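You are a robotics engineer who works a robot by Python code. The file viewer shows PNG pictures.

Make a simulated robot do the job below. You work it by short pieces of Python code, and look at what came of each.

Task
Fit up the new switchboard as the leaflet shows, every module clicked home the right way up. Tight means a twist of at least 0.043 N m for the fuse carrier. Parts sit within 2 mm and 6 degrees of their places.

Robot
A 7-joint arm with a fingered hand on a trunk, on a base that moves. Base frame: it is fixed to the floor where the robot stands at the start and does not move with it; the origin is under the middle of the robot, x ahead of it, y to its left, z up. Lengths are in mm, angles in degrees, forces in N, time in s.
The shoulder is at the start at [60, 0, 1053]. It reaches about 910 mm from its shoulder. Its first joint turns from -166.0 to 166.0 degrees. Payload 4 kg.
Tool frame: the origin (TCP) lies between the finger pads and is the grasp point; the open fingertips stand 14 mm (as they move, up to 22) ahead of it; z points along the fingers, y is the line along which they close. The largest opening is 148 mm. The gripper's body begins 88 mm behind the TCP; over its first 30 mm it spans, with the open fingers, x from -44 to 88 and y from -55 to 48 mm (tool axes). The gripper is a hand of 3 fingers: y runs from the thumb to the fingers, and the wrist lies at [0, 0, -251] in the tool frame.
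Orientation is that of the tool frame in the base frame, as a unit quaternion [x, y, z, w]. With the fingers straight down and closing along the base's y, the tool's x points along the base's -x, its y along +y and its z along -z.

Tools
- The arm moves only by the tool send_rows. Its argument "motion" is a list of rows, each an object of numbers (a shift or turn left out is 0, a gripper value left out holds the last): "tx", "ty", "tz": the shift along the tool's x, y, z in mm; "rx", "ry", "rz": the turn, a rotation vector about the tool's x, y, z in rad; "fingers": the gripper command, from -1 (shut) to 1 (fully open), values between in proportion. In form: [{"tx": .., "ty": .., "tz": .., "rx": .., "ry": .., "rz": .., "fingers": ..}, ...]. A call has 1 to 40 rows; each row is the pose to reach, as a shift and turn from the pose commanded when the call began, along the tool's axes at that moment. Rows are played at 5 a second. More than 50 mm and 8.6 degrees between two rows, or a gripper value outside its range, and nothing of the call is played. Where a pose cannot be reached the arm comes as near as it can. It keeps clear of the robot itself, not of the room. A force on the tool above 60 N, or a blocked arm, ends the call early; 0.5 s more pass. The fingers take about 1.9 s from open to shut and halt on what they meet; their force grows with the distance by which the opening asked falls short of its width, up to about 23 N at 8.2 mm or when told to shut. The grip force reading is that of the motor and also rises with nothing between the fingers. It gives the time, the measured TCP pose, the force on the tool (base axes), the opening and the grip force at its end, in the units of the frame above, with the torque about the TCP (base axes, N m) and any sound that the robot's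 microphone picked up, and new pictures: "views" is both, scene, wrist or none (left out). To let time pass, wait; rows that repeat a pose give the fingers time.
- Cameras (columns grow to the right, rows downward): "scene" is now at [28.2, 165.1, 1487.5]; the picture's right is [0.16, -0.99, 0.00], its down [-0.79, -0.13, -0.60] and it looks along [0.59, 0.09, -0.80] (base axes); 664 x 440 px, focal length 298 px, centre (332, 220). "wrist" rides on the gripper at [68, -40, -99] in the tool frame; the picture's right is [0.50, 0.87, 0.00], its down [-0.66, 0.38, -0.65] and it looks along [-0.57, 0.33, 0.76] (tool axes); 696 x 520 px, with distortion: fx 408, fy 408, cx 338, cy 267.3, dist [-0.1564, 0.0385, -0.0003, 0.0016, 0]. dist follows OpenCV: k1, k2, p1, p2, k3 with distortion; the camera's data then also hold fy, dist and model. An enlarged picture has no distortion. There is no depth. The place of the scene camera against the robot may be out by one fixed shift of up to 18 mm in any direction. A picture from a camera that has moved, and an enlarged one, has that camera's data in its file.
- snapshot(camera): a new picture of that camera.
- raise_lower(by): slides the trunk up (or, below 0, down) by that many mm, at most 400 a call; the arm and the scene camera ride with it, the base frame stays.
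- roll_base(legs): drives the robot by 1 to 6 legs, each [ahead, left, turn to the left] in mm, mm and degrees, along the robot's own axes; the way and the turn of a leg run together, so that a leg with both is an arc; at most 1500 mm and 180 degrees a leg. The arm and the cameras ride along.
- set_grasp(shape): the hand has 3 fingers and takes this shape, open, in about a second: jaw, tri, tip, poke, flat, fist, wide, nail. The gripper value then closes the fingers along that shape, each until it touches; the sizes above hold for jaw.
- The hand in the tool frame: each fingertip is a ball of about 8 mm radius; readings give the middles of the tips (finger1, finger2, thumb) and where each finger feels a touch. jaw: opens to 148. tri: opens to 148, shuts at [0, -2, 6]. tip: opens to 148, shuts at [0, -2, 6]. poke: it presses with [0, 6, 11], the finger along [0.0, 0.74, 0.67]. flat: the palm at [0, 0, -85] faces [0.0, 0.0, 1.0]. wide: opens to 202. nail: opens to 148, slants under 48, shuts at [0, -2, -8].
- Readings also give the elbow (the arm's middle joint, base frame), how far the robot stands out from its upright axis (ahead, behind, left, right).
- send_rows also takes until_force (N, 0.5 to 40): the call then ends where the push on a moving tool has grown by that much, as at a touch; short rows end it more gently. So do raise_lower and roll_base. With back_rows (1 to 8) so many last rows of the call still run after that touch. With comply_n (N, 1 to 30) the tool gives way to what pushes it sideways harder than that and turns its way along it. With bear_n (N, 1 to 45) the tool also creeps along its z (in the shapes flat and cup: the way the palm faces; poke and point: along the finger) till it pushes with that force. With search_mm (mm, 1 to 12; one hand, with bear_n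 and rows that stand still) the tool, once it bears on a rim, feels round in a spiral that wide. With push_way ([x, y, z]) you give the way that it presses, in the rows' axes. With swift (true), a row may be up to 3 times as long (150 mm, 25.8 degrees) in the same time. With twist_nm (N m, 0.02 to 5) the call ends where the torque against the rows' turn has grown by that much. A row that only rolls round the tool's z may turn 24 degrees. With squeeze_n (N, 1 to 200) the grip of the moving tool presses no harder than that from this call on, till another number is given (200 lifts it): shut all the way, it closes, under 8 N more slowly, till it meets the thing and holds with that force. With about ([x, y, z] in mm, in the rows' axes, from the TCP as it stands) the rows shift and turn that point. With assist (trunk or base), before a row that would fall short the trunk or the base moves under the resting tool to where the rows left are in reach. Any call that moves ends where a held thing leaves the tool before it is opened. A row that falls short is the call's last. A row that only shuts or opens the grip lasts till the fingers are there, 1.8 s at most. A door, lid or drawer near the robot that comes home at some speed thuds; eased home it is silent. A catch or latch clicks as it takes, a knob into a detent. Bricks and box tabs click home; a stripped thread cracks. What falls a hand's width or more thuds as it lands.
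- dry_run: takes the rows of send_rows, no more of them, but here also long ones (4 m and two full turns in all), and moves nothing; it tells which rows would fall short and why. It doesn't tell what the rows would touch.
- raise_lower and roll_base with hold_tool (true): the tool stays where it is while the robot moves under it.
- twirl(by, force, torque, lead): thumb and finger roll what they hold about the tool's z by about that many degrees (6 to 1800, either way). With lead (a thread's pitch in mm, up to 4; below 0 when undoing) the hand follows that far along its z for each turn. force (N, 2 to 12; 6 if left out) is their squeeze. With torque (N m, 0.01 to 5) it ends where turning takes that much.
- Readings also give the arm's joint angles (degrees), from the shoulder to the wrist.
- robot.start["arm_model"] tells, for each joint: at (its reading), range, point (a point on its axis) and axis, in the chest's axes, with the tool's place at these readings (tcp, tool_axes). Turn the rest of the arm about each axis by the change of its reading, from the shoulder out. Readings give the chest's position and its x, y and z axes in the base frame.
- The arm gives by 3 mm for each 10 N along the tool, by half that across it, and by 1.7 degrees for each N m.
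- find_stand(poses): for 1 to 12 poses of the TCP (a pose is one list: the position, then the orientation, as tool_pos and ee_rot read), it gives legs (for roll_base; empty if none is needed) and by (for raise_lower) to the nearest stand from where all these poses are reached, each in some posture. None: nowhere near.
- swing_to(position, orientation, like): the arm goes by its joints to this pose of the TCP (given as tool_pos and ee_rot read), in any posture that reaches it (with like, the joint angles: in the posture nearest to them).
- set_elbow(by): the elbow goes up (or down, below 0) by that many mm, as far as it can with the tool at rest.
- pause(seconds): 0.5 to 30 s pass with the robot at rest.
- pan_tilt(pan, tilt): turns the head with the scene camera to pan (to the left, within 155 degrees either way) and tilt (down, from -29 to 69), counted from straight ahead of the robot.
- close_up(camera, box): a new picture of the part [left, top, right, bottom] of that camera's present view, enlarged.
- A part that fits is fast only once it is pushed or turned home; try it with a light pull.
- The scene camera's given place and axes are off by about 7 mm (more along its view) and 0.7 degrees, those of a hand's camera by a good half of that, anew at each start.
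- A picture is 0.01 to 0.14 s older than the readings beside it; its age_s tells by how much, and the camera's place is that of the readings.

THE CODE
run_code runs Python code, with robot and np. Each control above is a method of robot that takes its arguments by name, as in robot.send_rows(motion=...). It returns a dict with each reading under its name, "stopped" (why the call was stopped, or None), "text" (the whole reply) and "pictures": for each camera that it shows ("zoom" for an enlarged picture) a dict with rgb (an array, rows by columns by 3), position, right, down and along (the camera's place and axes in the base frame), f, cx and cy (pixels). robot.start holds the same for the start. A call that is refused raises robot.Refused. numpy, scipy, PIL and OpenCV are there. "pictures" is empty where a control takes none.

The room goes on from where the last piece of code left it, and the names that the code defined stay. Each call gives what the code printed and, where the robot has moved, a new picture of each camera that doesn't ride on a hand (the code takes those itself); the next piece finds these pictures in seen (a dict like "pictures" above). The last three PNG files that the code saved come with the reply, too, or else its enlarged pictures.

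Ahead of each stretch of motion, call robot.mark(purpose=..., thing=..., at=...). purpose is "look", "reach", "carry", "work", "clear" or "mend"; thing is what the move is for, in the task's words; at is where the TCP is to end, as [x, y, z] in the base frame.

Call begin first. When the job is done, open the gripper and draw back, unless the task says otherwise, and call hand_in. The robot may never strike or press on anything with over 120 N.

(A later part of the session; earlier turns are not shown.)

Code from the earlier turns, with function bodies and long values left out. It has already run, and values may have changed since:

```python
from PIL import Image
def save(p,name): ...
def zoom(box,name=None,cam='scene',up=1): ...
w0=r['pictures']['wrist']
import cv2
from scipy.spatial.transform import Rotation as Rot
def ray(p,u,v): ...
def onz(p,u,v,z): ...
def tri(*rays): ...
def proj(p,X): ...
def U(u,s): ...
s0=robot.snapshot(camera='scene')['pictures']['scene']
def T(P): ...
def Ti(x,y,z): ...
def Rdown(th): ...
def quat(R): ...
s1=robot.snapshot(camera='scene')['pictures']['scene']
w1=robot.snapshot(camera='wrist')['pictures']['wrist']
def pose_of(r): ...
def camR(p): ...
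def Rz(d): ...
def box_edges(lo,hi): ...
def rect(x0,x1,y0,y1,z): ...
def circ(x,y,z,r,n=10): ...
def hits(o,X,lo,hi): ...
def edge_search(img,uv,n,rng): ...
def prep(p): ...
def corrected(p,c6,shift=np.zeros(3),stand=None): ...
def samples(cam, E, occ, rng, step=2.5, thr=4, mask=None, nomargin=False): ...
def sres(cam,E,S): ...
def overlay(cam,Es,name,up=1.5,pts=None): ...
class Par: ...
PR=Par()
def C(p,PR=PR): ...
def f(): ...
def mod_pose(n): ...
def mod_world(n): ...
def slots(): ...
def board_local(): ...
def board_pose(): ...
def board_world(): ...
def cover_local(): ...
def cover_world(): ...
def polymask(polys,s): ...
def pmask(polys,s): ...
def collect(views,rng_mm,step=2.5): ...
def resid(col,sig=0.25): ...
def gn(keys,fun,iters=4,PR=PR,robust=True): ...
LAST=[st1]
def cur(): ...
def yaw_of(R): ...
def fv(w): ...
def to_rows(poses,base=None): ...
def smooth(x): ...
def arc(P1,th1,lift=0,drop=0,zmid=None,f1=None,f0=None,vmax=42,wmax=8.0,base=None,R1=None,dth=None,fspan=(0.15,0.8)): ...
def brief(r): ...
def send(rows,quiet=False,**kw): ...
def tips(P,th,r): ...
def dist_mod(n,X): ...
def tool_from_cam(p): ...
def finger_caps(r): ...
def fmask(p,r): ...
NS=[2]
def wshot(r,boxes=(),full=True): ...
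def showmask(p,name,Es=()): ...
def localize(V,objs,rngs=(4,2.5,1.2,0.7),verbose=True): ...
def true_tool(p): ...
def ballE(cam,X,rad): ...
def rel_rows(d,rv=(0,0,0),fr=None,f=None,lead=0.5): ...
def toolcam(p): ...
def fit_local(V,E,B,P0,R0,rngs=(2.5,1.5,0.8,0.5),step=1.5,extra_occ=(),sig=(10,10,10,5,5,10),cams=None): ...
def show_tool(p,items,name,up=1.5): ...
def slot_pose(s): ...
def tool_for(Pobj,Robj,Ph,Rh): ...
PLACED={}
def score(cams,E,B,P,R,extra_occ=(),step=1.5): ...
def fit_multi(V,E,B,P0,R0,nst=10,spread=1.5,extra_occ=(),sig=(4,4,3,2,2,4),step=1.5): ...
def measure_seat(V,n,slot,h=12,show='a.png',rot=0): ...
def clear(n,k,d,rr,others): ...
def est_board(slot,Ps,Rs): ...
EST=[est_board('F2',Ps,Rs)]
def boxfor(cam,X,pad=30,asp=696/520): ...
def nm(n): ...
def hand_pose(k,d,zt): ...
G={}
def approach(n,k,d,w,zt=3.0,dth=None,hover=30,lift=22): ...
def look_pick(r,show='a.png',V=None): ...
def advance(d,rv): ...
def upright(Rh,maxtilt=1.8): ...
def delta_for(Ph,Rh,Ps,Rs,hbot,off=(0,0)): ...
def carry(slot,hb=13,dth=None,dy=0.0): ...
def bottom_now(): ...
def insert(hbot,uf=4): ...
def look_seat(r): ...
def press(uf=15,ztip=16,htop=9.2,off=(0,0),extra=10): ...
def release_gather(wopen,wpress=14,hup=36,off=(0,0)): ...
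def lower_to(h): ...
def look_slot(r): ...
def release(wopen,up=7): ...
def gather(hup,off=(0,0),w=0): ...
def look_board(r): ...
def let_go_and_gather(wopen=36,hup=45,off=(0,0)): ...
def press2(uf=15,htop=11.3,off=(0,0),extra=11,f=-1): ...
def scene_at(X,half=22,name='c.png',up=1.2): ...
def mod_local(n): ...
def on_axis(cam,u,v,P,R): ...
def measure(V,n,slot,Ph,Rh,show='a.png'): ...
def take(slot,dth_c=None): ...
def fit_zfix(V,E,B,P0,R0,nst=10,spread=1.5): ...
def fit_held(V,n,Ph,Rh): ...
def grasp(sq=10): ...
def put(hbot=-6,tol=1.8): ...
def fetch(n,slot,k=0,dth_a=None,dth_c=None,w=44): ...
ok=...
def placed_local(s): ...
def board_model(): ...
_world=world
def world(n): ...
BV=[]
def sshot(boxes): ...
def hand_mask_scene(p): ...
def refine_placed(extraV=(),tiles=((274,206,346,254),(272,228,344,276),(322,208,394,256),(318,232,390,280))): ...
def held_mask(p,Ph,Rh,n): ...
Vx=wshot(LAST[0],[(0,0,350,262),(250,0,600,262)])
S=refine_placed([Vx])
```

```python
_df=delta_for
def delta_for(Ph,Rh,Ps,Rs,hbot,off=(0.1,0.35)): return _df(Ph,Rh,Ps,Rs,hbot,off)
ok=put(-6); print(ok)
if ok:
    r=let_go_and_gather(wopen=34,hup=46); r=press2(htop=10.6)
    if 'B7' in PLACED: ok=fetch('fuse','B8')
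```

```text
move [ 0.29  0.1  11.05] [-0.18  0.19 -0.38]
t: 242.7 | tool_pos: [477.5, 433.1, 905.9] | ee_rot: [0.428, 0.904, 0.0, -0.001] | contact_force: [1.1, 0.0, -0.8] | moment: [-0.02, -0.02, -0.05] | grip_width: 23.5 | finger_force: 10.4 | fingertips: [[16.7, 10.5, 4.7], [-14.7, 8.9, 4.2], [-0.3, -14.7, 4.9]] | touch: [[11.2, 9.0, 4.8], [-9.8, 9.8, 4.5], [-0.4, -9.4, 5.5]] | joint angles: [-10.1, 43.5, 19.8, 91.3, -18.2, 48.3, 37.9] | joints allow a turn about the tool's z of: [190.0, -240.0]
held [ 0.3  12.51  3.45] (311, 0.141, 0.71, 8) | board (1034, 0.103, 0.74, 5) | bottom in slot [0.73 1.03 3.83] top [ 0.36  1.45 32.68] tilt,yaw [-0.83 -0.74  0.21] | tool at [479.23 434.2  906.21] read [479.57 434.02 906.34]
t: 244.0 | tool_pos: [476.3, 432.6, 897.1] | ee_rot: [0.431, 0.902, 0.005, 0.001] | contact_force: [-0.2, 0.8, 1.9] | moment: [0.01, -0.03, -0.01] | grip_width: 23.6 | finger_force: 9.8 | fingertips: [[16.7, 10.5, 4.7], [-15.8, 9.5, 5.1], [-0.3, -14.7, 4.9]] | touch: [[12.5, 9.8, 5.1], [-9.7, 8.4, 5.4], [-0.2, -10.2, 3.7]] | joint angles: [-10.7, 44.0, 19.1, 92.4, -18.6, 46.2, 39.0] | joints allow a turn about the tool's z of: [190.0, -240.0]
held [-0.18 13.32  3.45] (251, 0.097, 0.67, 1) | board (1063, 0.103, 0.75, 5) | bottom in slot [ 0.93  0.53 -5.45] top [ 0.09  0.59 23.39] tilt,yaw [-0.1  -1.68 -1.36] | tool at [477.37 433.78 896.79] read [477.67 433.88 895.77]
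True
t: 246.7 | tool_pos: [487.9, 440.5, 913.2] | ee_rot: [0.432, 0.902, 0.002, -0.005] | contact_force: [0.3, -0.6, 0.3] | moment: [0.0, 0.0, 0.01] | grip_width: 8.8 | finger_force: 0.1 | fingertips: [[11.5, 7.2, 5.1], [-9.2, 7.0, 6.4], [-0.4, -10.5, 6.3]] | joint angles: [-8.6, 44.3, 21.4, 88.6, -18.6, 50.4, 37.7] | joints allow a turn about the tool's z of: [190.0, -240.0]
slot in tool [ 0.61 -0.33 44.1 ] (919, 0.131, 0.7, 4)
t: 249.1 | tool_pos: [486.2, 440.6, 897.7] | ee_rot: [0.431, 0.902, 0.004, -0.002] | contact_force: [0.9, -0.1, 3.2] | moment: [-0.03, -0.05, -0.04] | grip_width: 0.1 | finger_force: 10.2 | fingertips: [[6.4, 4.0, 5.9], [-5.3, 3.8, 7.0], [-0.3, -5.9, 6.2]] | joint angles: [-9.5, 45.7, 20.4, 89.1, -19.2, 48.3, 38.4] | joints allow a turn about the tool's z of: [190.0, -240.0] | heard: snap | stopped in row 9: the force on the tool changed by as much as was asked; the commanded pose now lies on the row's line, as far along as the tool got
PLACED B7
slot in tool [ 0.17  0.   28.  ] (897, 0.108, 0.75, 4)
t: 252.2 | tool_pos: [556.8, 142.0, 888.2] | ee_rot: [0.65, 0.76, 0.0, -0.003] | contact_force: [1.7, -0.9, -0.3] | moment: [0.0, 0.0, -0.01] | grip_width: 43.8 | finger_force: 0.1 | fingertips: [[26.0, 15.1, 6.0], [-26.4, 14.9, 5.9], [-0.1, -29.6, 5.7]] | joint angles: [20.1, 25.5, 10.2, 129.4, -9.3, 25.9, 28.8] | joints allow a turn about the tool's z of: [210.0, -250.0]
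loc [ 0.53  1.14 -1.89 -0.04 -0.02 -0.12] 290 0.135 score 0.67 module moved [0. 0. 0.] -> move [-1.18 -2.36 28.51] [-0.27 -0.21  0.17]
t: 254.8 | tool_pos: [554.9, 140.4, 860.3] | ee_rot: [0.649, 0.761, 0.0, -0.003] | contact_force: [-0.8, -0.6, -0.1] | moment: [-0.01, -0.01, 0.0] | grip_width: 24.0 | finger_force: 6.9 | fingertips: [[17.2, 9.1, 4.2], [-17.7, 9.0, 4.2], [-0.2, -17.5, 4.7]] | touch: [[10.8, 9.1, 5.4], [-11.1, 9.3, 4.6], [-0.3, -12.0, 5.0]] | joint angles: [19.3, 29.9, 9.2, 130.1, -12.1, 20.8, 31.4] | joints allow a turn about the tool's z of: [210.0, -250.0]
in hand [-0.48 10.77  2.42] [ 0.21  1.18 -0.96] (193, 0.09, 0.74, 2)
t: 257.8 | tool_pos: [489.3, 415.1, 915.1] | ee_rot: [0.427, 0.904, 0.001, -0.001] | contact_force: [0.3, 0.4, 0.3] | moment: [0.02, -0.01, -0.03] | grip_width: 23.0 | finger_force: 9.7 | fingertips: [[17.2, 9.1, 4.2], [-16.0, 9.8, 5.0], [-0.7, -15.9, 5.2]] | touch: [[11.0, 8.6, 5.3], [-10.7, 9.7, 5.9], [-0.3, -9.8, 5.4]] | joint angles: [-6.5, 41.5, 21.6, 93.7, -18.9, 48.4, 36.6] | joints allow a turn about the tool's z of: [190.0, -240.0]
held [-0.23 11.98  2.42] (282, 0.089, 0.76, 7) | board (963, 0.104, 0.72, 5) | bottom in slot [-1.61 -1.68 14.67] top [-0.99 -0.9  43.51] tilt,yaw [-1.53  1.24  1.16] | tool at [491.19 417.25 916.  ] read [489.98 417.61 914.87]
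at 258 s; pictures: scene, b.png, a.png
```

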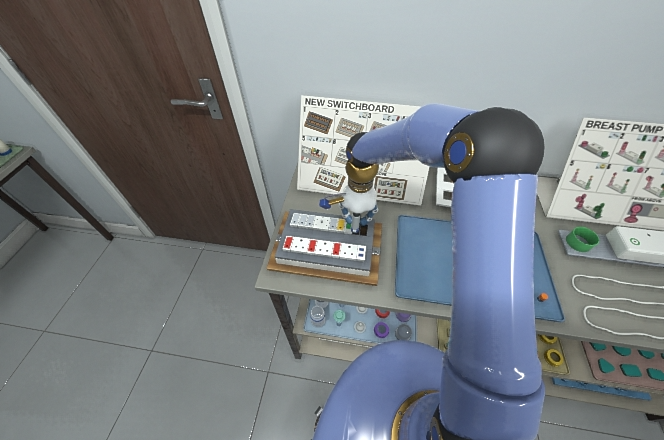

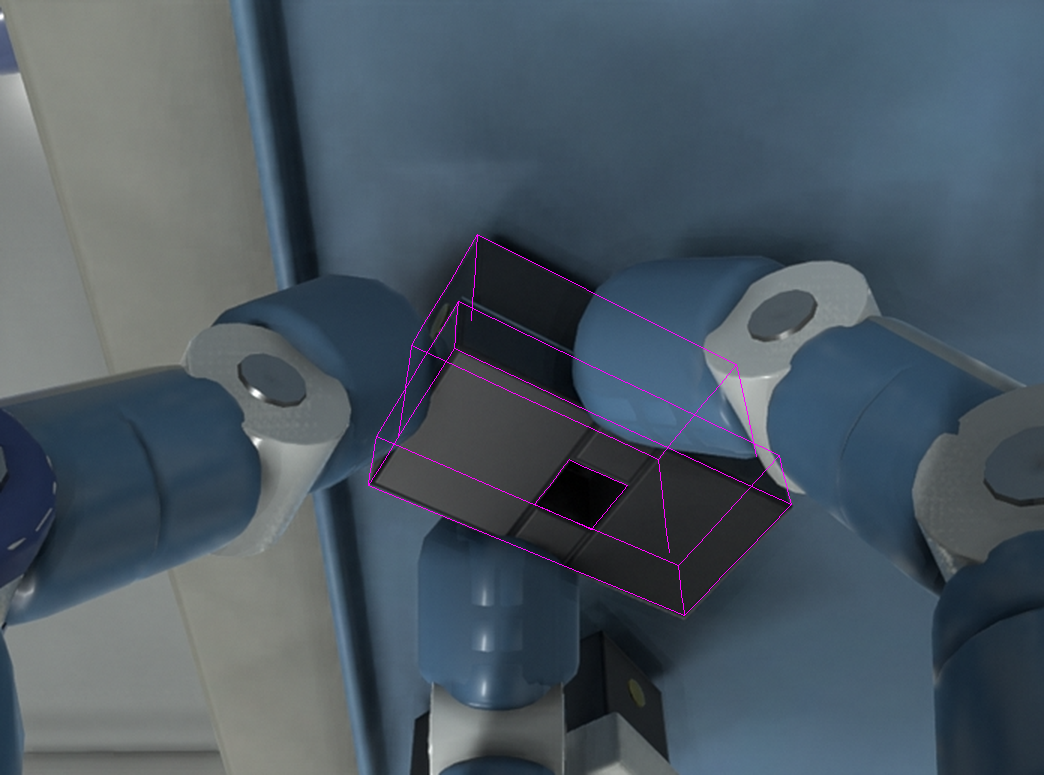

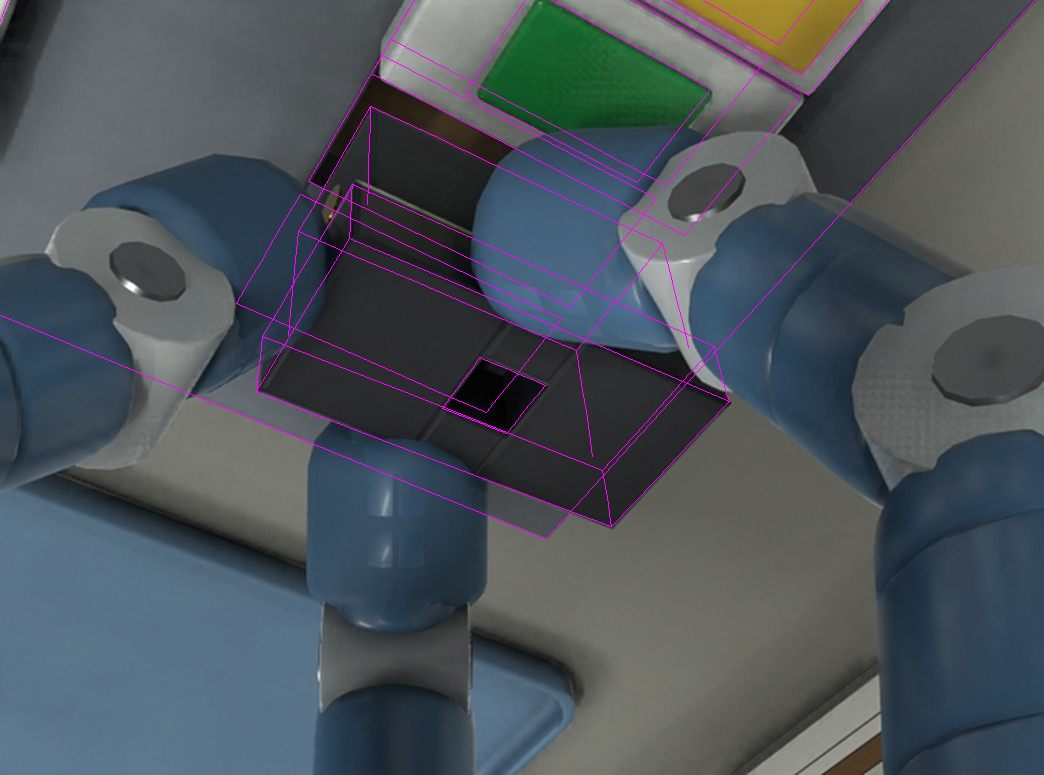

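```python
ok=put(-6); print(ok)
if ok:
    r=let_go_and_gather(wopen=34,hup=46); r=press2(htop=9.2)
    if 'B8' in PLACED: ok=fetch('blank','B9')
```

```text
move [-1.08  1.57 11.85] [-0.96 -0.67  1.16]
t: 258.8 | tool_pos: [491.5, 415.5, 903.1] | ee_rot: [0.436, 0.9, 0.005, 0.007] | contact_force: [0.7, 0.1, 0.0] | moment: [-0.02, 0.05, -0.01] | grip_width: 22.4 | finger_force: 10.2 | fingertips: [[15.3, 8.8, 5.0], [-16.0, 9.8, 5.0], [-0.7, -15.3, 4.4]] | touch: [[12.0, 8.3, 4.8], [-10.7, 9.9, 5.2], [-0.1, -9.3, 4.1]] | joint angles: [-7.8, 42.2, 20.1, 94.6, -19.9, 46.2, 38.9] | joints allow a turn about the tool's z of: [190.0, -240.0]
held [ 0.06 12.42  2.42] (259, 0.098, 0.74, 1) | board (923, 0.103, 0.73, 5) | bottom in slot [ 1.57 -0.76  2.98] top [ 0.24  0.12 31.79] tilt,yaw [-1.73 -2.66 -1.21] | tool at [492.39 416.67 904.1 ] read [492.49 416.68 903.86]
t: 260.4 | tool_pos: [492.1, 415.5, 896.0] | ee_rot: [0.426, 0.904, 0.019, -0.005] | contact_force: [-0.8, -1.0, 1.6] | moment: [-0.02, 0.0, 0.0] | grip_width: 21.9 | finger_force: 9.7 | fingertips: [[15.3, 8.8, 5.0], [-16.0, 9.8, 5.0], [0.5, -16.1, 4.7]] | touch: [[10.6, 8.7, 5.0], [-11.6, 9.6, 4.7], [0.1, -10.2, 5.4]] | joint angles: [-6.3, 42.3, 20.8, 96.4, -19.8, 42.6, 37.0] | joints allow a turn about the tool's z of: [190.0, -240.0] | stopped in row 3: the force on the tool changed by as much as was asked; the commanded pose now lies on the row's line, as far along as the tool got
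held [-0.65 12.12  2.41] (237, 0.06, 0.71, 1) | board (928, 0.098, 0.74, 6) | bottom in slot [-0.01  0.62 -4.87] top [ 0.9   0.04 23.96] tilt,yaw [1.15 1.81 0.42] | tool at [492.73 416.57 896.08] read [492.36 416.8  895.76]
True
t: 263.1 | tool_pos: [501.9, 423.2, 916.5] | ee_rot: [0.426, 0.904, 0.003, -0.001] | contact_force: [-0.3, 0.4, -0.2] | moment: [0.0, -0.04, 0.01] | grip_width: 7.3 | finger_force: 0.1 | fingertips: [[10.3, 5.8, 6.5], [-10.0, 5.9, 6.2], [-0.2, -12.4, 5.9]] | joint angles: [-6.5, 42.9, 21.2, 90.7, -18.8, 49.5, 35.4] | joints allow a turn about the tool's z of: [190.0, -240.0]
slot in tool [-0.06 -1.21 46.82] (771, 0.144, 0.66, 5)
t: 265.7 | tool_pos: [501.4, 424.5, 895.4] | ee_rot: [0.427, 0.904, 0.004, 0.0] | contact_force: [0.5, 0.8, 2.4] | moment: [-0.04, -0.02, 0.0] | grip_width: 0.2 | finger_force: 10.0 | fingertips: [[5.0, 3.1, 5.9], [-5.6, 3.9, 5.7], [0.0, -6.0, 6.4]] | joint angles: [-7.2, 44.8, 20.1, 91.3, -19.4, 46.9, 36.0] | joints allow a turn about the tool's z of: [190.0, -240.0] | heard: snap | stopped in row 10: the force on the tool changed by as much as was asked; the commanded pose now lies on the row's line, as far along as the tool got
PLACED B8
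slot in tool [-0.54 -0.57 25.46] (772, 0.116, 0.72, 3)
t: 269.0 | tool_pos: [604.7, 69.4, 885.2] | ee_rot: [0.131, 0.991, 0.002, -0.002] | contact_force: [-0.2, 0.8, 0.4] | moment: [0.01, -0.01, -0.01] | grip_width: 43.6 | finger_force: 0.1 | fingertips: [[25.6, 14.7, 6.2], [-26.6, 14.9, 6.6], [0.3, -29.9, 5.5]] | joint angles: [46.7, 29.4, 25.4, 126.0, -24.6, 29.3, -37.1] | joints allow a turn about the tool's z of: [290.0, -170.0]
loc [ 0.09 -1.45 -0.08  0.    0.01 -0.01] 184 0.068 score 0.83 module moved [0. 0. 0.] -> move [-0.47  2.14 28.01] [ 0.36 -0.25  0.03]
t: 271.5 | tool_pos: [607.1, 76.6, 857.5] | ee_rot: [0.131, 0.991, 0.0, 0.002] | contact_force: [0.1, 0.1, -0.3] | moment: [-0.01, -0.02, 0.0] | grip_width: 22.3 | finger_force: 10.6 | fingertips: [[16.3, 9.2, 6.1], [-16.7, 10.5, 5.2], [-0.1, -17.8, 6.0]] | touch: [[9.4, 9.4, 5.8], [-11.7, 10.5, 6.1], [0.4, -11.9, 6.3]] | joint angles: [42.3, 33.4, 21.2, 125.7, -28.1, 25.0, -33.2] | joints allow a turn about the tool's z of: [290.0, -170.0]
in hand [-0.82  9.51  3.45] [ 0.24 -0.53  1.12] (155, 0.046, 0.84, 5)
t: 274.7 | tool_pos: [506.3, 399.6, 914.9] | ee_rot: [0.412, 0.911, -0.004, 0.001] | contact_force: [0.1, 0.4, -0.7] | moment: [0.03, -0.03, 0.0] | grip_width: 22.5 | finger_force: 6.8 | fingertips: [[16.3, 9.2, 6.1], [-17.8, 9.8, 6.5], [0.6, -18.4, 4.0]] | touch: [[9.9, 9.1, 6.5], [-11.5, 9.8, 6.1], [-0.5, -12.2, 4.8]] | joint angles: [-4.0, 40.9, 21.7, 95.0, -19.3, 48.1, 32.8] | joints allow a turn about the tool's z of: [200.0, -230.0]
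held [-1.48 10.24  3.45] (229, 0.081, 0.8, 6) | board (743, 0.12, 0.65, 2) | bottom in slot [-0.13 -1.82 13.11] top [-0.41 -1.44 41.96] tilt,yaw [-0.75 -0.55 -0.66] | tool at [506.37 401.12 915.49] read [505.84 400.37 915.23]
at 275 s; pictures: scene, b.png, a.png
```

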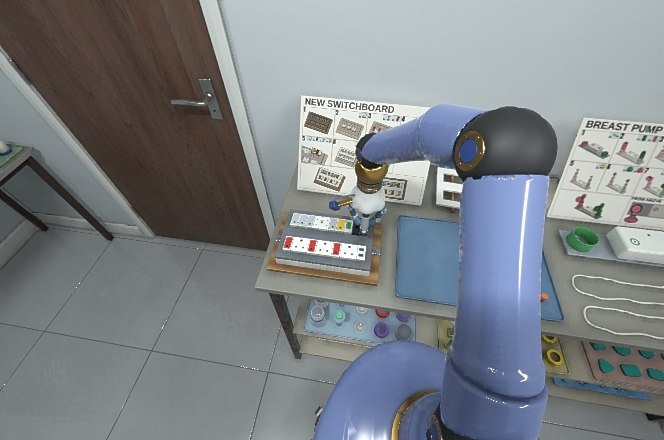

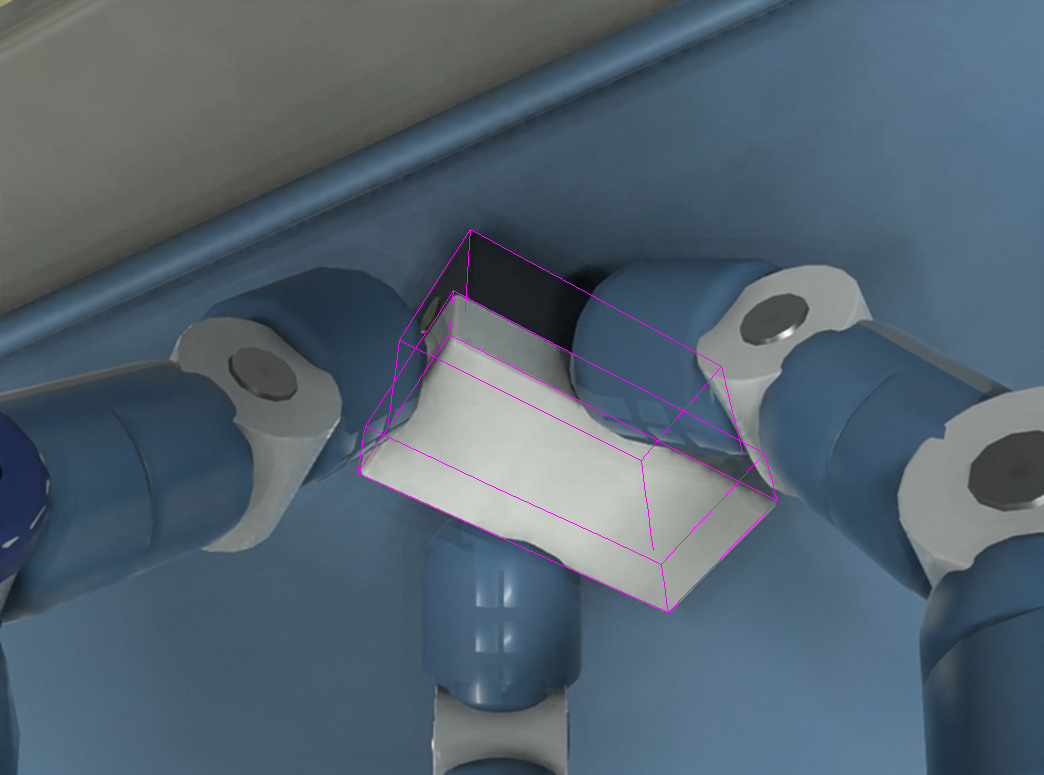

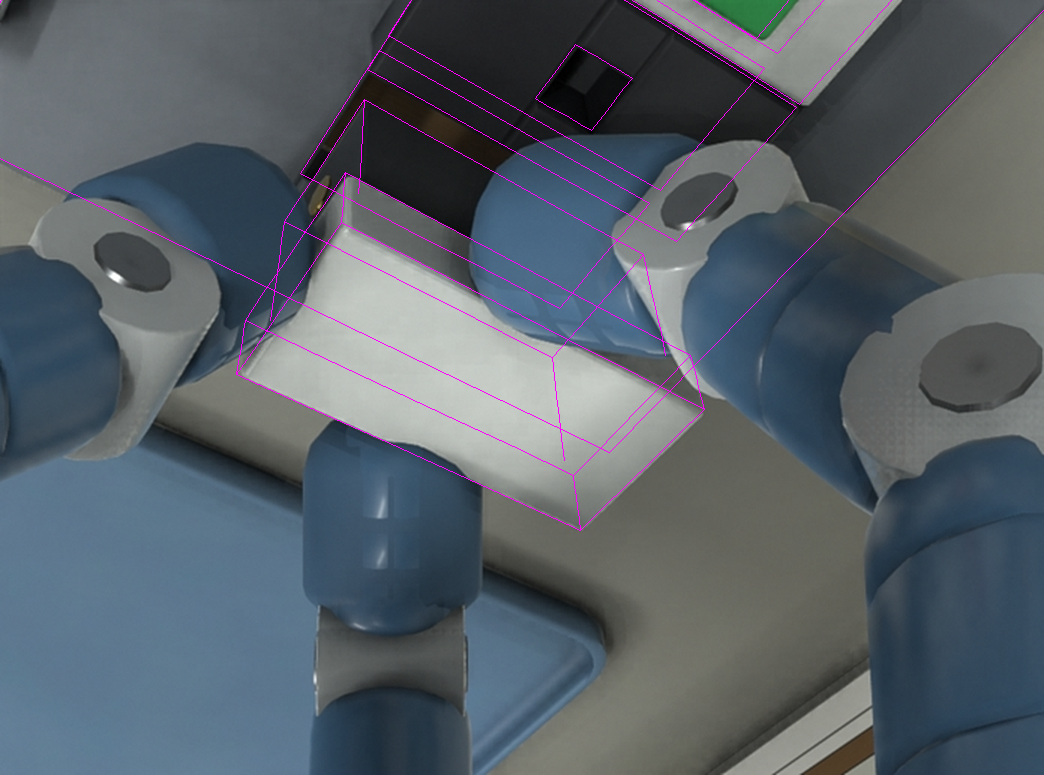

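```python
ok=put(-6); print(ok)
if ok:
    r=let_go_and_gather(wopen=34,hup=46); r=press2(htop=9.2)
p=zoom([262,196,392,286],'c.png',up=1.6)
```

```text
move [-0.76  1.99 10.16] [-0.44  0.96 -0.65]
t: 275.7 | tool_pos: [510.0, 401.3, 905.0] | ee_rot: [0.407, 0.913, 0.007, -0.004] | contact_force: [-0.6, -0.9, 0.8] | moment: [-0.03, -0.01, -0.02] | grip_width: 22.5 | finger_force: 7.2 | fingertips: [[16.3, 9.2, 6.1], [-17.8, 9.8, 6.5], [0.6, -18.4, 4.0]] | touch: [[10.6, 9.3, 6.2], [-11.7, 10.1, 5.7], [0.1, -11.9, 4.1]] | joint angles: [-3.2, 41.6, 21.7, 96.0, -19.5, 45.3, 31.8] | joints allow a turn about the tool's z of: [200.0, -230.0]
held [-1.47 10.25  3.45] (229, 0.074, 0.78, 7) | board (689, 0.111, 0.66, 2) | bottom in slot [1.   1.29 3.55] top [ 1.31  1.24 32.4 ] tilt,yaw [ 0.1   0.62 -0.03] | tool at [509.59 401.35 905.81] read [509.2  400.64 905.51]
t: 277.1 | tool_pos: [507.3, 401.2, 901.2] | ee_rot: [0.408, 0.913, 0.003, -0.005] | contact_force: [0.5, 0.0, -0.2] | moment: [-0.02, 0.05, 0.01] | grip_width: 23.0 | finger_force: 8.6 | fingertips: [[16.3, 9.2, 6.1], [-15.9, 10.7, 5.2], [-0.1, -17.2, 4.5]] | touch: [[9.4, 9.1, 5.8], [-12.6, 10.8, 5.4], [-0.1, -10.6, 5.3]] | joint angles: [-3.5, 42.4, 21.6, 95.5, -19.4, 45.5, 31.8] | joints allow a turn about the tool's z of: [200.0, -230.0] | stopped in row 4: the force on the tool changed by as much as was asked; the commanded pose now lies on the row's line, as far along as the tool got
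held [-1.35 10.82  3.45] (187, 0.062, 0.69, 7) | board (717, 0.109, 0.68, 5) | bottom in slot [ 0.5   1.02 -1.18] top [ 0.05  1.58 27.66] tilt,yaw [-1.11 -0.89  0.46] | tool at [508.71 402.09 901.17] read [509.08 401.88 901.39]
False
at 277 s; pictures: scene, a.png, c.png
```

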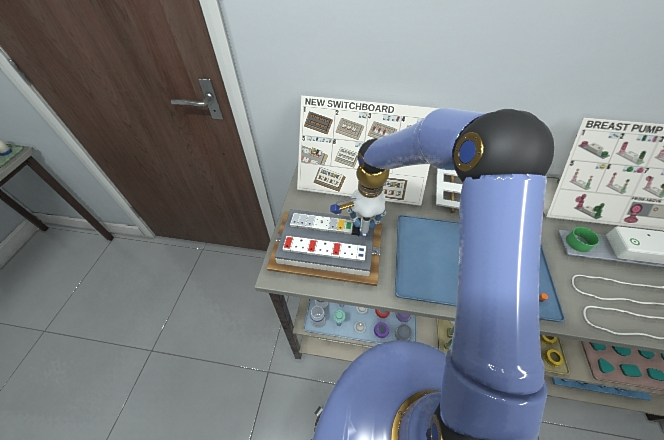

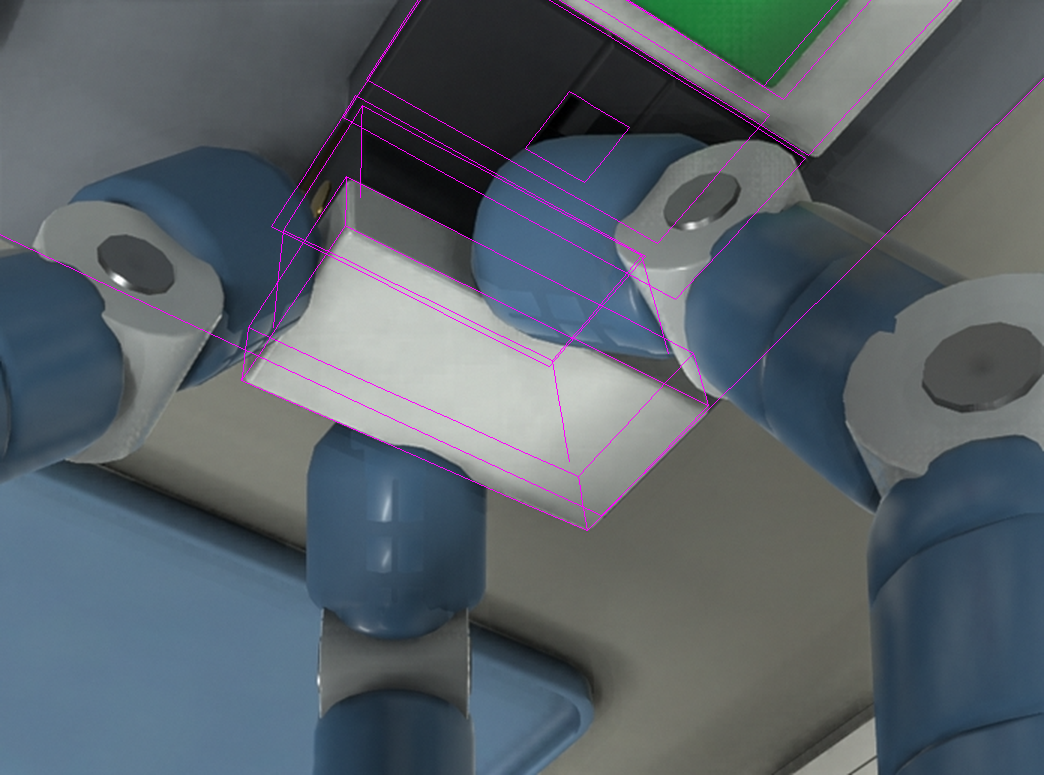

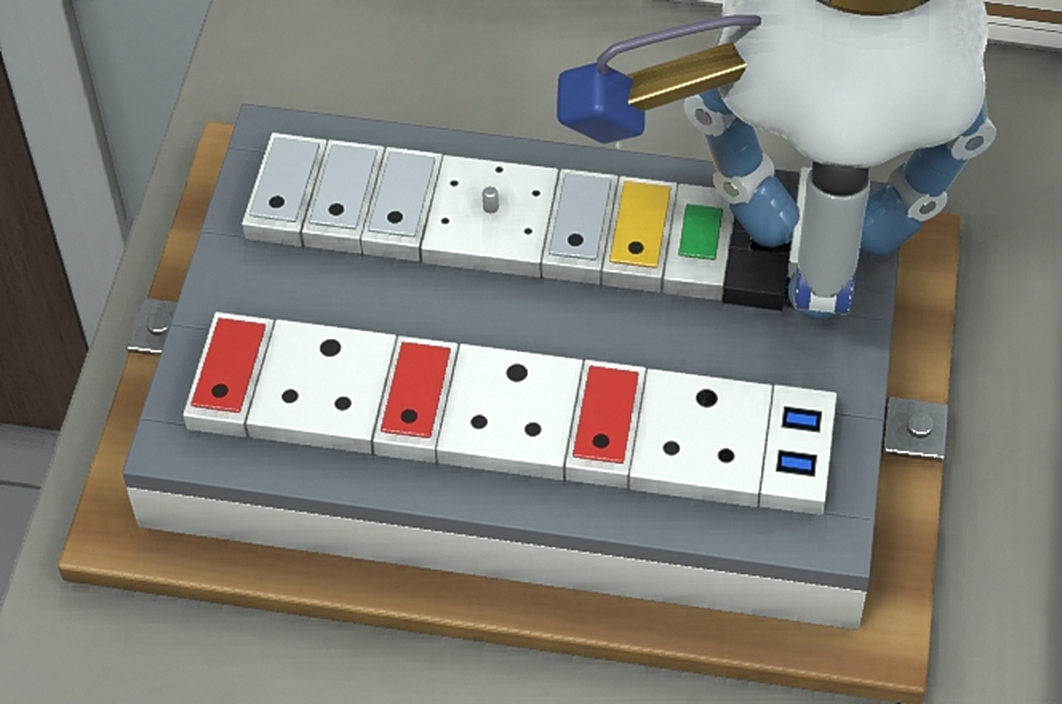

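```python
robot.mark(purpose='mend',thing='blank module',at=[float(v) for v in slot_pose('B9')[0]+[0,0,27]])
rows=[]
for h in (-0.3,-1.5,-4,-6.5):
    dd,rv=delta_for(G['Ph'],G['Rh'],G['Ps'],G['Rs'],h,off=(0,0)); rows.append({k:round(float(v),5) for k,v in zip(('tx','ty','tz','rx','ry','rz'),np.r_[dd,rv])})
print(rows[0]); r=send(rows,until_force=3.5,views='wrist'); look_slot(r)
```

```text
{'tx': 0.70029, 'ty': -1.04224, 'tz': -0.8557, 'rx': -0.00161, 'ry': -0.00283, 'rz': 0.00798}
t: 278.2 | tool_pos: [506.8, 400.7, 897.0] | ee_rot: [0.407, 0.913, 0.004, -0.006] | contact_force: [0.1, -0.7, 1.4] | moment: [0.0, -0.04, 0.03] | grip_width: 23.7 | finger_force: 7.5 | fingertips: [[16.0, 9.9, 6.3], [-18.4, 9.6, 4.6], [-0.1, -17.2, 4.5]] | touch: [[10.7, 8.9, 5.5], [-11.8, 10.8, 4.3], [-0.3, -10.9, 4.8]] | joint angles: [-3.6, 42.7, 21.3, 95.7, -19.6, 45.0, 32.0] | joints allow a turn about the tool's z of: [200.0, -230.0]
held [-1.85 10.91  3.45] (182, 0.071, 0.66, 6) | board (724, 0.107, 0.67, 3) | bottom in slot [ 0.83  1.24 -5.2 ] top [ 0.69  1.22 23.66] tilt,yaw [ 0.05 -0.27  0.61] | tool at [508.46 401.66 897.17] read [505.93 401.67 897.53]
at 278 s; pictures: scene, a.png
```

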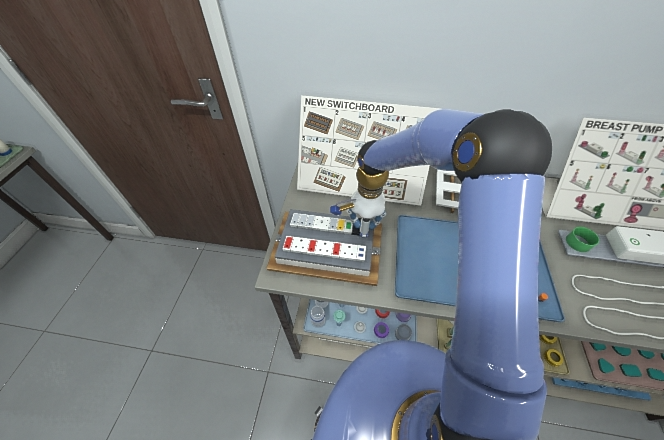

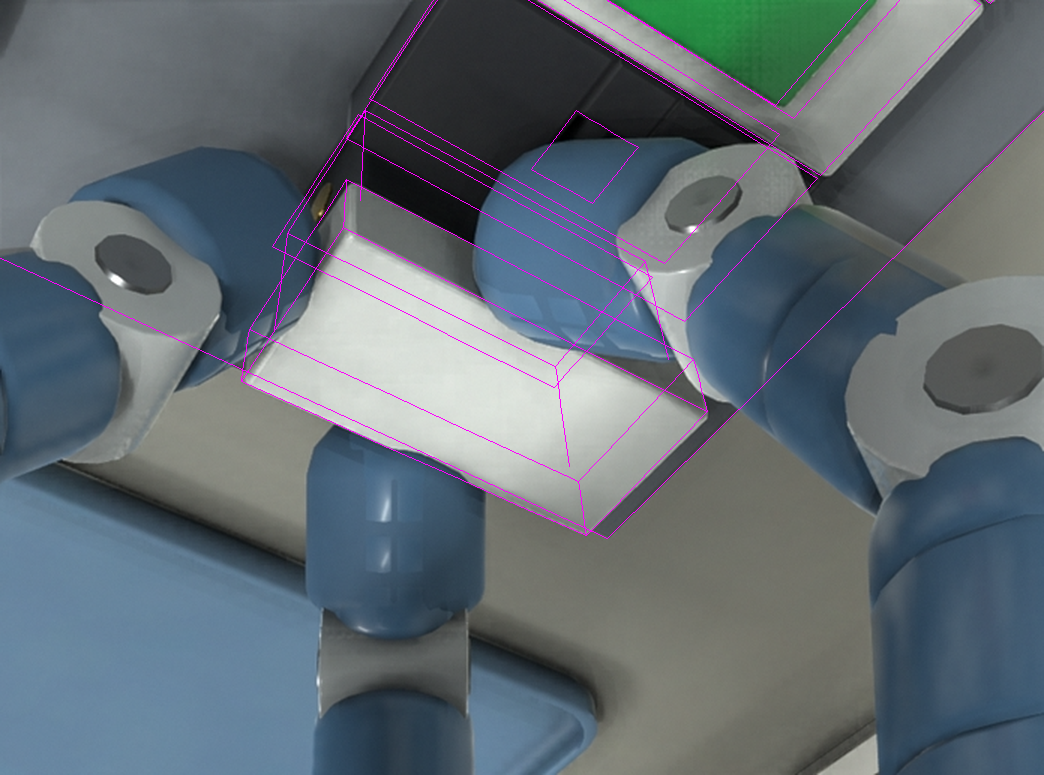

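```python
r=let_go_and_gather(wopen=34,hup=46); r=press2(htop=9.2)
p=zoom([262,196,392,286],'c.png',up=1.6); print(PLACED)
```

```text
t: 280.9 | tool_pos: [514.3, 406.4, 915.1] | ee_rot: [0.407, 0.913, 0.003, -0.001] | contact_force: [-0.8, -0.4, 1.1] | moment: [0.03, 0.03, 0.0] | grip_width: 1.6 | finger_force: 0.2 | fingertips: [[8.6, 5.5, 5.7], [-9.7, 5.1, 5.8], [-0.2, -9.5, 6.6]] | joint angles: [-3.6, 41.9, 21.6, 93.0, -19.0, 48.4, 31.1] | joints allow a turn about the tool's z of: [190.0, -230.0]
slot in tool [-0.38  0.47 45.66] (607, 0.116, 0.67, 4)
t: 283.1 | tool_pos: [515.9, 407.4, 895.6] | ee_rot: [0.407, 0.913, 0.004, 0.0] | contact_force: [-0.4, -0.8, 1.8] | moment: [0.04, -0.01, -0.01] | grip_width: 0.0 | finger_force: 10.3 | fingertips: [[5.3, 4.2, 7.3], [-6.4, 3.8, 6.6], [-0.1, -4.8, 5.9]] | joint angles: [-4.3, 44.0, 20.6, 93.1, -19.6, 46.2, 31.5] | joints allow a turn about the tool's z of: [200.0, -230.0] | heard: snap | stopped in row 8: the force on the tool changed by as much as was asked; the commanded pose now lies on the row's line, as far along as the tool got
PLACED B9
slot in tool [-0.71 -0.68 25.64] (616, 0.127, 0.66, 4)
{'F2': ('s2', 9.2), 'F4': ('s1', 9.2), 'F6': ('s3', 9.2), 'F1': ('r1', 9.2), 'F3': ('r3', 9.2), 'F5': ('r2', 9.2), 'F7': ('usb', 9.2), 'B4': ('dim', 9.2), 'B1': ('g3', 9.2), 'B2': ('g2', 9.2), 'B3': ('g1', 9.2), 'B5': ('g4', 9.2), 'B6': ('yel', 9.2), 'B7': ('green', 9.2), 'B8': ('fuse', 9.2), 'B9': ('blank', 9.2)}
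at 283 s; pictures: scene, a.png, c.png
```

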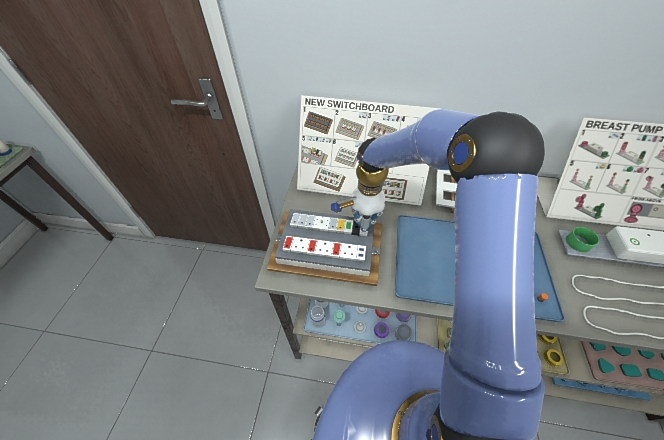

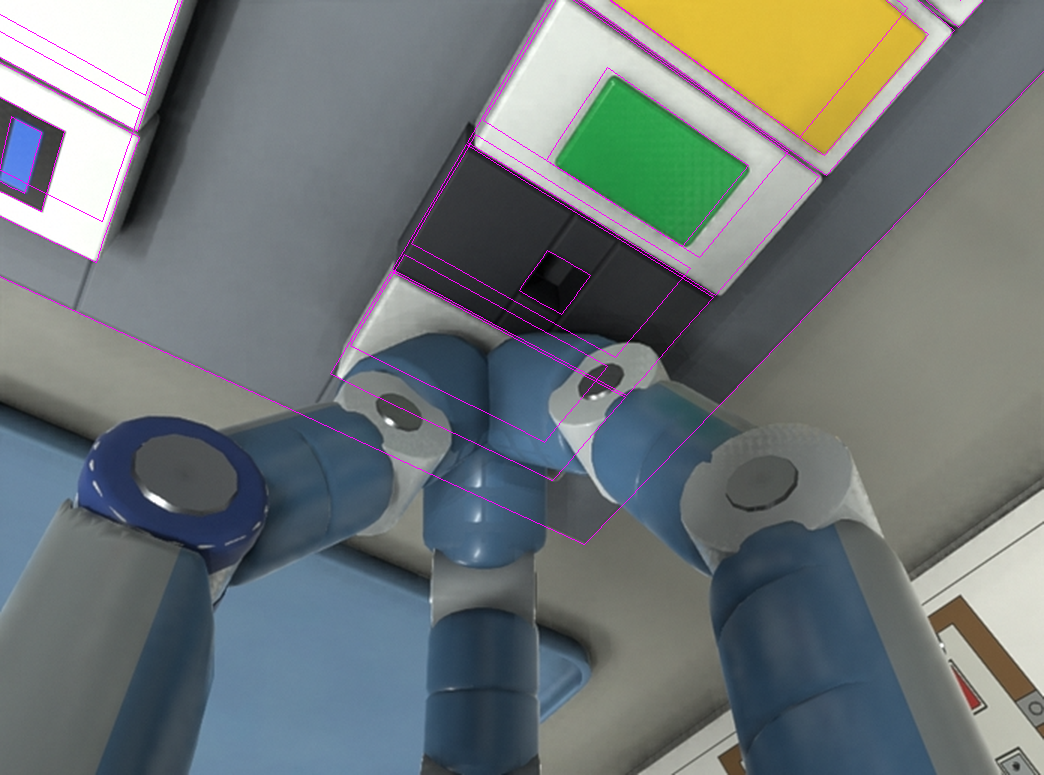

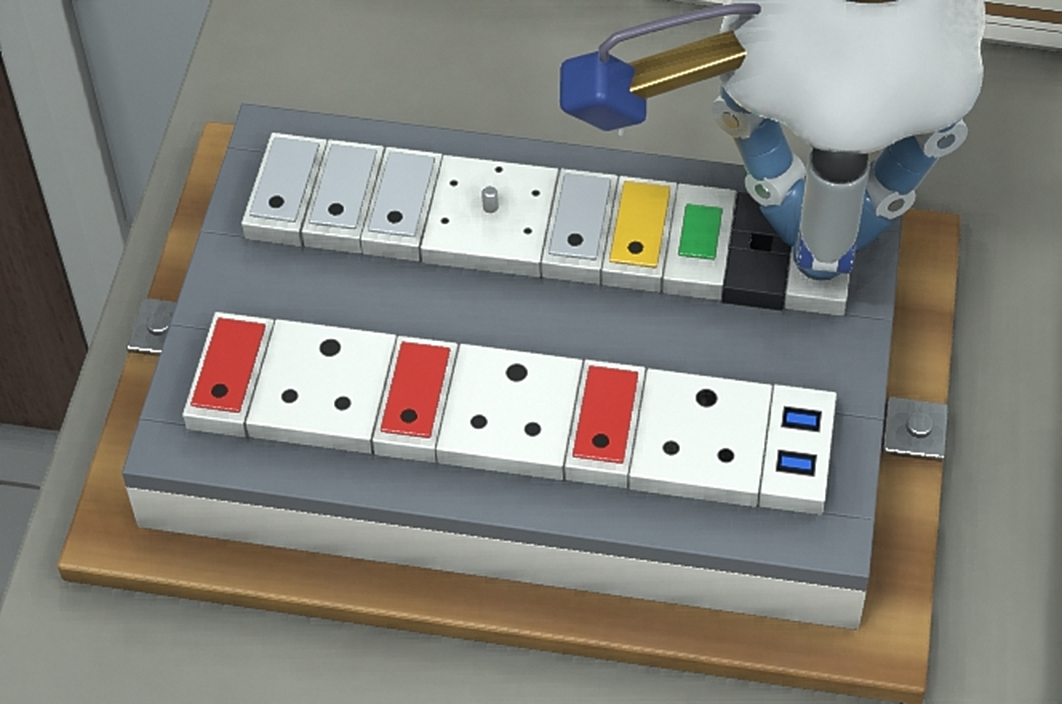

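```python
print(LAST[0]['text'])
w0['kind']='W';w0['shot']='w0'; s0['kind']='S';s0['shot']='s0'; s1['kind']='S';s1['shot']='s1'; w1['kind']='W';w1['shot']='w1'
print('table FL',T(tri(ray(C(s0),203,333),ray(C(s1),254,288))[0]) if callable(T) else None)
pa=zoom([240,270,420,390],'a.png',up=1.5); pa['kind']='S';pa['shot']='s1'
Image.fromarray(w0['rgb'][0:200,330:696]).resize((1098,600),Image.LANCZOS).save('b.png')
Image.fromarray(w1['rgb'][0:200,330:696]).resize((1098,600),Image.LANCZOS).save('c.png')
c=PR.v['cover']; Pc=c[:3]
for dy in (0,-8,-15):
    print(robot.find_stand(poses=[list(Pc+dy*Rdown(c[3])[:,1]+[0,0,3])+quat(Rdown(c[3]))])['text'].replace('\n',' '))
```

```text
t: 283.1
tool_pos: [515.9, 407.4, 895.6]
ee_rot: [0.407, 0.913, 0.004, 0.0]
contact_force: [-0.4, -0.8, 1.8]
moment: [0.04, -0.01, -0.01]
grip_width: 0.0
finger_force: 10.3
shape: jaw
fingertips: [[5.3, 4.2, 7.3], [-6.4, 3.8, 6.6], [-0.1, -4.8, 5.9]]
joint angles: [-4.3, 44.0, 20.6, 93.1, -19.6, 46.2, 31.5]
elbow: [433.7, 161.8, 1343.5]
joints allow a turn about the tool's z of: [200.0, -230.0]
trunk travel left (down, up): [-561.0, 29.0]
robot x, y, heading: [211.0, -63.7, 40.1]
stands out: [597.0, 345.0, 338.0, 322.0]
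chest position: [208.5, -67.6, 1125.1]
chest axes: [[0.7633, 0.6461, -0.0001], [-0.6461, 0.7633, -0.0001], [0.0, 0.0001, 1.0]]
head pan, tilt: [9.1, 53.4]
heard: snap
stopped in row 8: the force on the tool changed by as much as was asked; the commanded pose now lies on the row's line, as far along as the tool got
table FL [450.13 254.19 823.29]
legs: None by: None
legs: None by: None
legs: None by: None
at 283 s; pictures: scene, a.png, b.png, c.png
```

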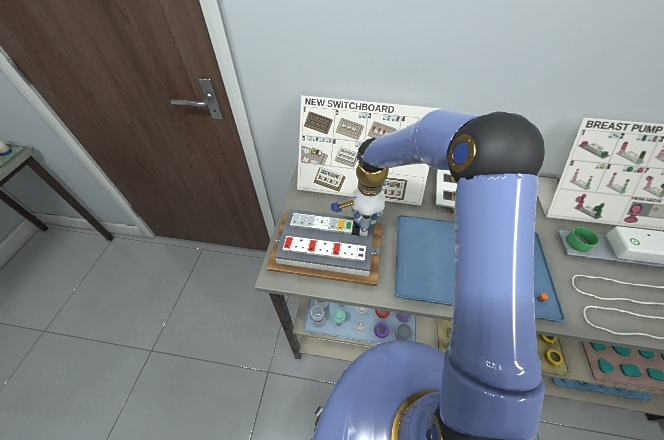

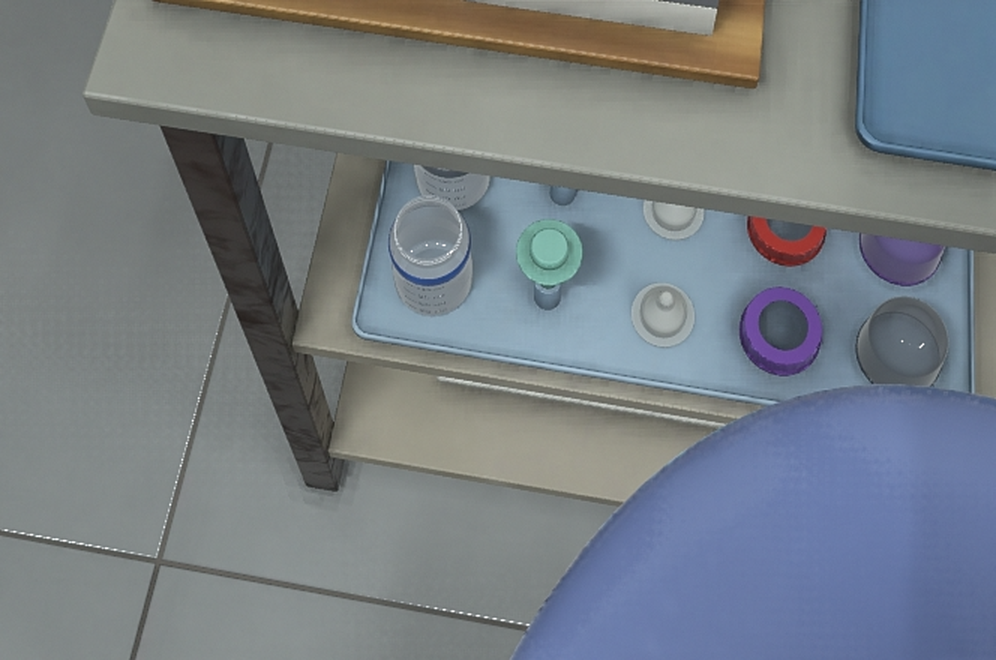

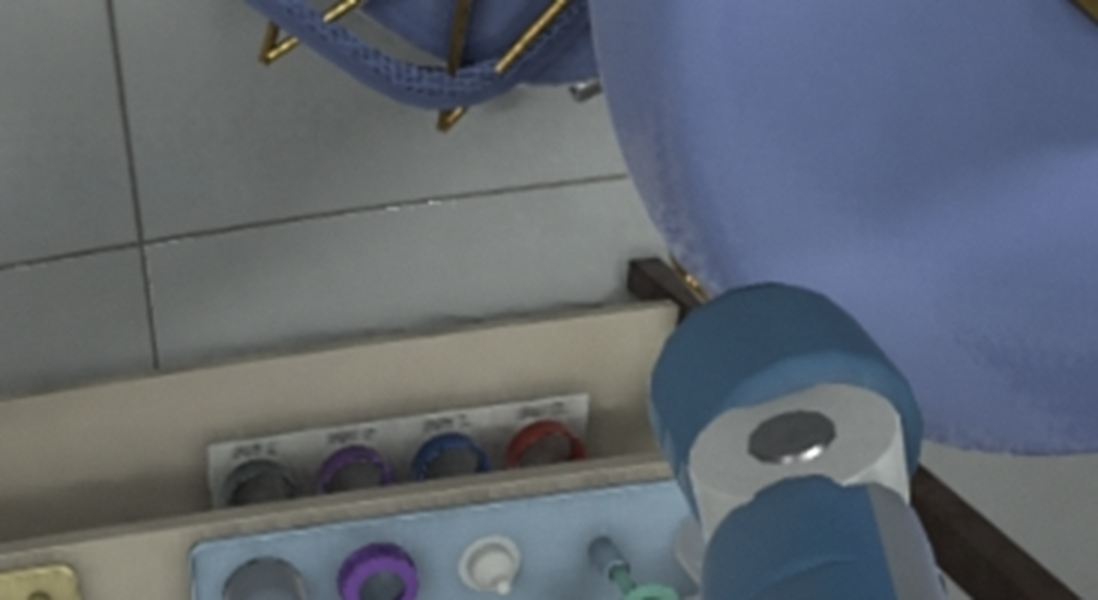

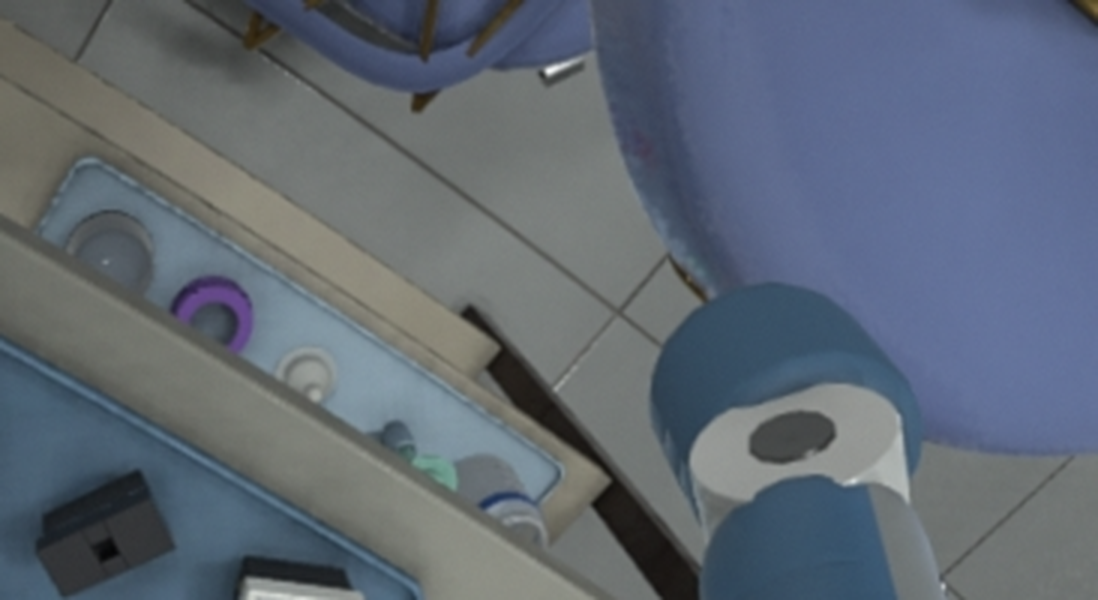

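```python
Rc=Rdown(c[3]); print(T(Pc),c)
def lean(R,deg,az):  # wrist leans toward the robot (against azimuth az)
    ax=np.array([-np.sin(np.radians(az)),np.cos(np.radians(az)),0]); return Rot.from_rotvec(-ax*np.radians(deg)).as_matrix()@R
ch=np.array([208.5,-67.6]); hd=Rz(40.2)
def fs(P,R):
    o=robot.find_stand(poses=[list(P)+quat(R)])
    if o['legs'] is None: return None
    p=np.r_[ch,0]; h=40.2
    for a,l,t in o['legs']: p=p+Rz(h)@np.array([a,l,0]); h+=t
    return o['legs'],o['by'],T(p).round(0)[:2].tolist(),round(h)
for dy in (-15,-25,-35,-45,-55,-70):
    print(dy,[fs(Pc+dy*Rc[:,1]+[0,0,3],lean(Rc,dg,c[3])) for dg in (0,5,10)])
print(lean(Rc,10,c[3])[:,2])
for nme,pts in dict(leg=[(s0,273,383),(pa,U(338,1.5),U(490,1.5))]).items(): print([T(onz(C(p),u,v,0)) for p,u,v in pts])
print('shelf low',T(tri(ray(C(pa),U(329,1.5),U(455,1.5)),ray(C(w0),330+680/3,300/3))[0]),'mid',T(tri(ray(C(pa),U(293,1.5),U(346,1.5)),ray(C(w1),330+610/3,480/3))[0]))
for z in (100,200,300,400): print(z,onz(C(w0),330+443/3,128/3,z),onz(C(w0),330+470/3,105/3,z))
```

```text
[ 902.48 -378.1   841.69] [935.38 287.2  841.69  36.16]
-15 [None, ([[75.0, -150.0, 0.0]], 0.0, [193.0, -335.0], 40), ([[75.0, -150.0, 0.0]], 0.0, [193.0, -335.0], 40)]
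-25 [([[75.0, -150.0, 0.0]], 0.0, [193.0, -335.0], 40), ([[75.0, -150.0, 0.0]], 0.0, [193.0, -335.0], 40), ([[75.0, -150.0, 0.0]], 0.0, [193.0, -335.0], 40)]
-35 [([[75.0, -150.0, 0.0]], 0.0, [193.0, -335.0], 40), ([[75.0, -150.0, 0.0]], 0.0, [193.0, -335.0], 40), ([[75.0, -150.0, 0.0]], 0.0, [193.0, -335.0], 40)]
-45 [([[75.0, -150.0, 0.0]], 0.0, [193.0, -335.0], 40), ([[75.0, -150.0, 0.0]], 0.0, [193.0, -335.0], 40), ([[75.0, -150.0, 0.0]], 0.0, [193.0, -335.0], 40)]
-55 [([[75.0, -150.0, 0.0]], 0.0, [193.0, -335.0], 40), ([[75.0, -150.0, 0.0]], 0.0, [193.0, -335.0], 40), ([[75.0, -150.0, 0.0]], 0.0, [193.0, -335.0], 40)]
-70 [([[75.0, -150.0, 0.0]], 0.0, [193.0, -335.0], 40), ([[75.0, -150.0, 0.0]], 0.0, [193.0, -335.0], 40), ([[75.0, -150.0, 0.0]], 0.0, [193.0, -335.0], 40)]
[ 0.14  0.1  -0.98]
[array([473.56, 219.07,   0.  ]), array([470.48, 202.65,   0.  ])]
shelf low [467.61 199.81 124.48] mid [472.93 199.97 400.55]
100 [237.79 189.25 100.  ] [211.59 196.27 100.  ]
200 [237.75 152.93 200.  ] [214.01 159.29 200.  ]
300 [237.72 116.6  300.  ] [216.43 122.31 300.  ]
400 [237.69  80.27 400.  ] [218.85  85.32 400.  ]
at 283 s; pictures: scene
```

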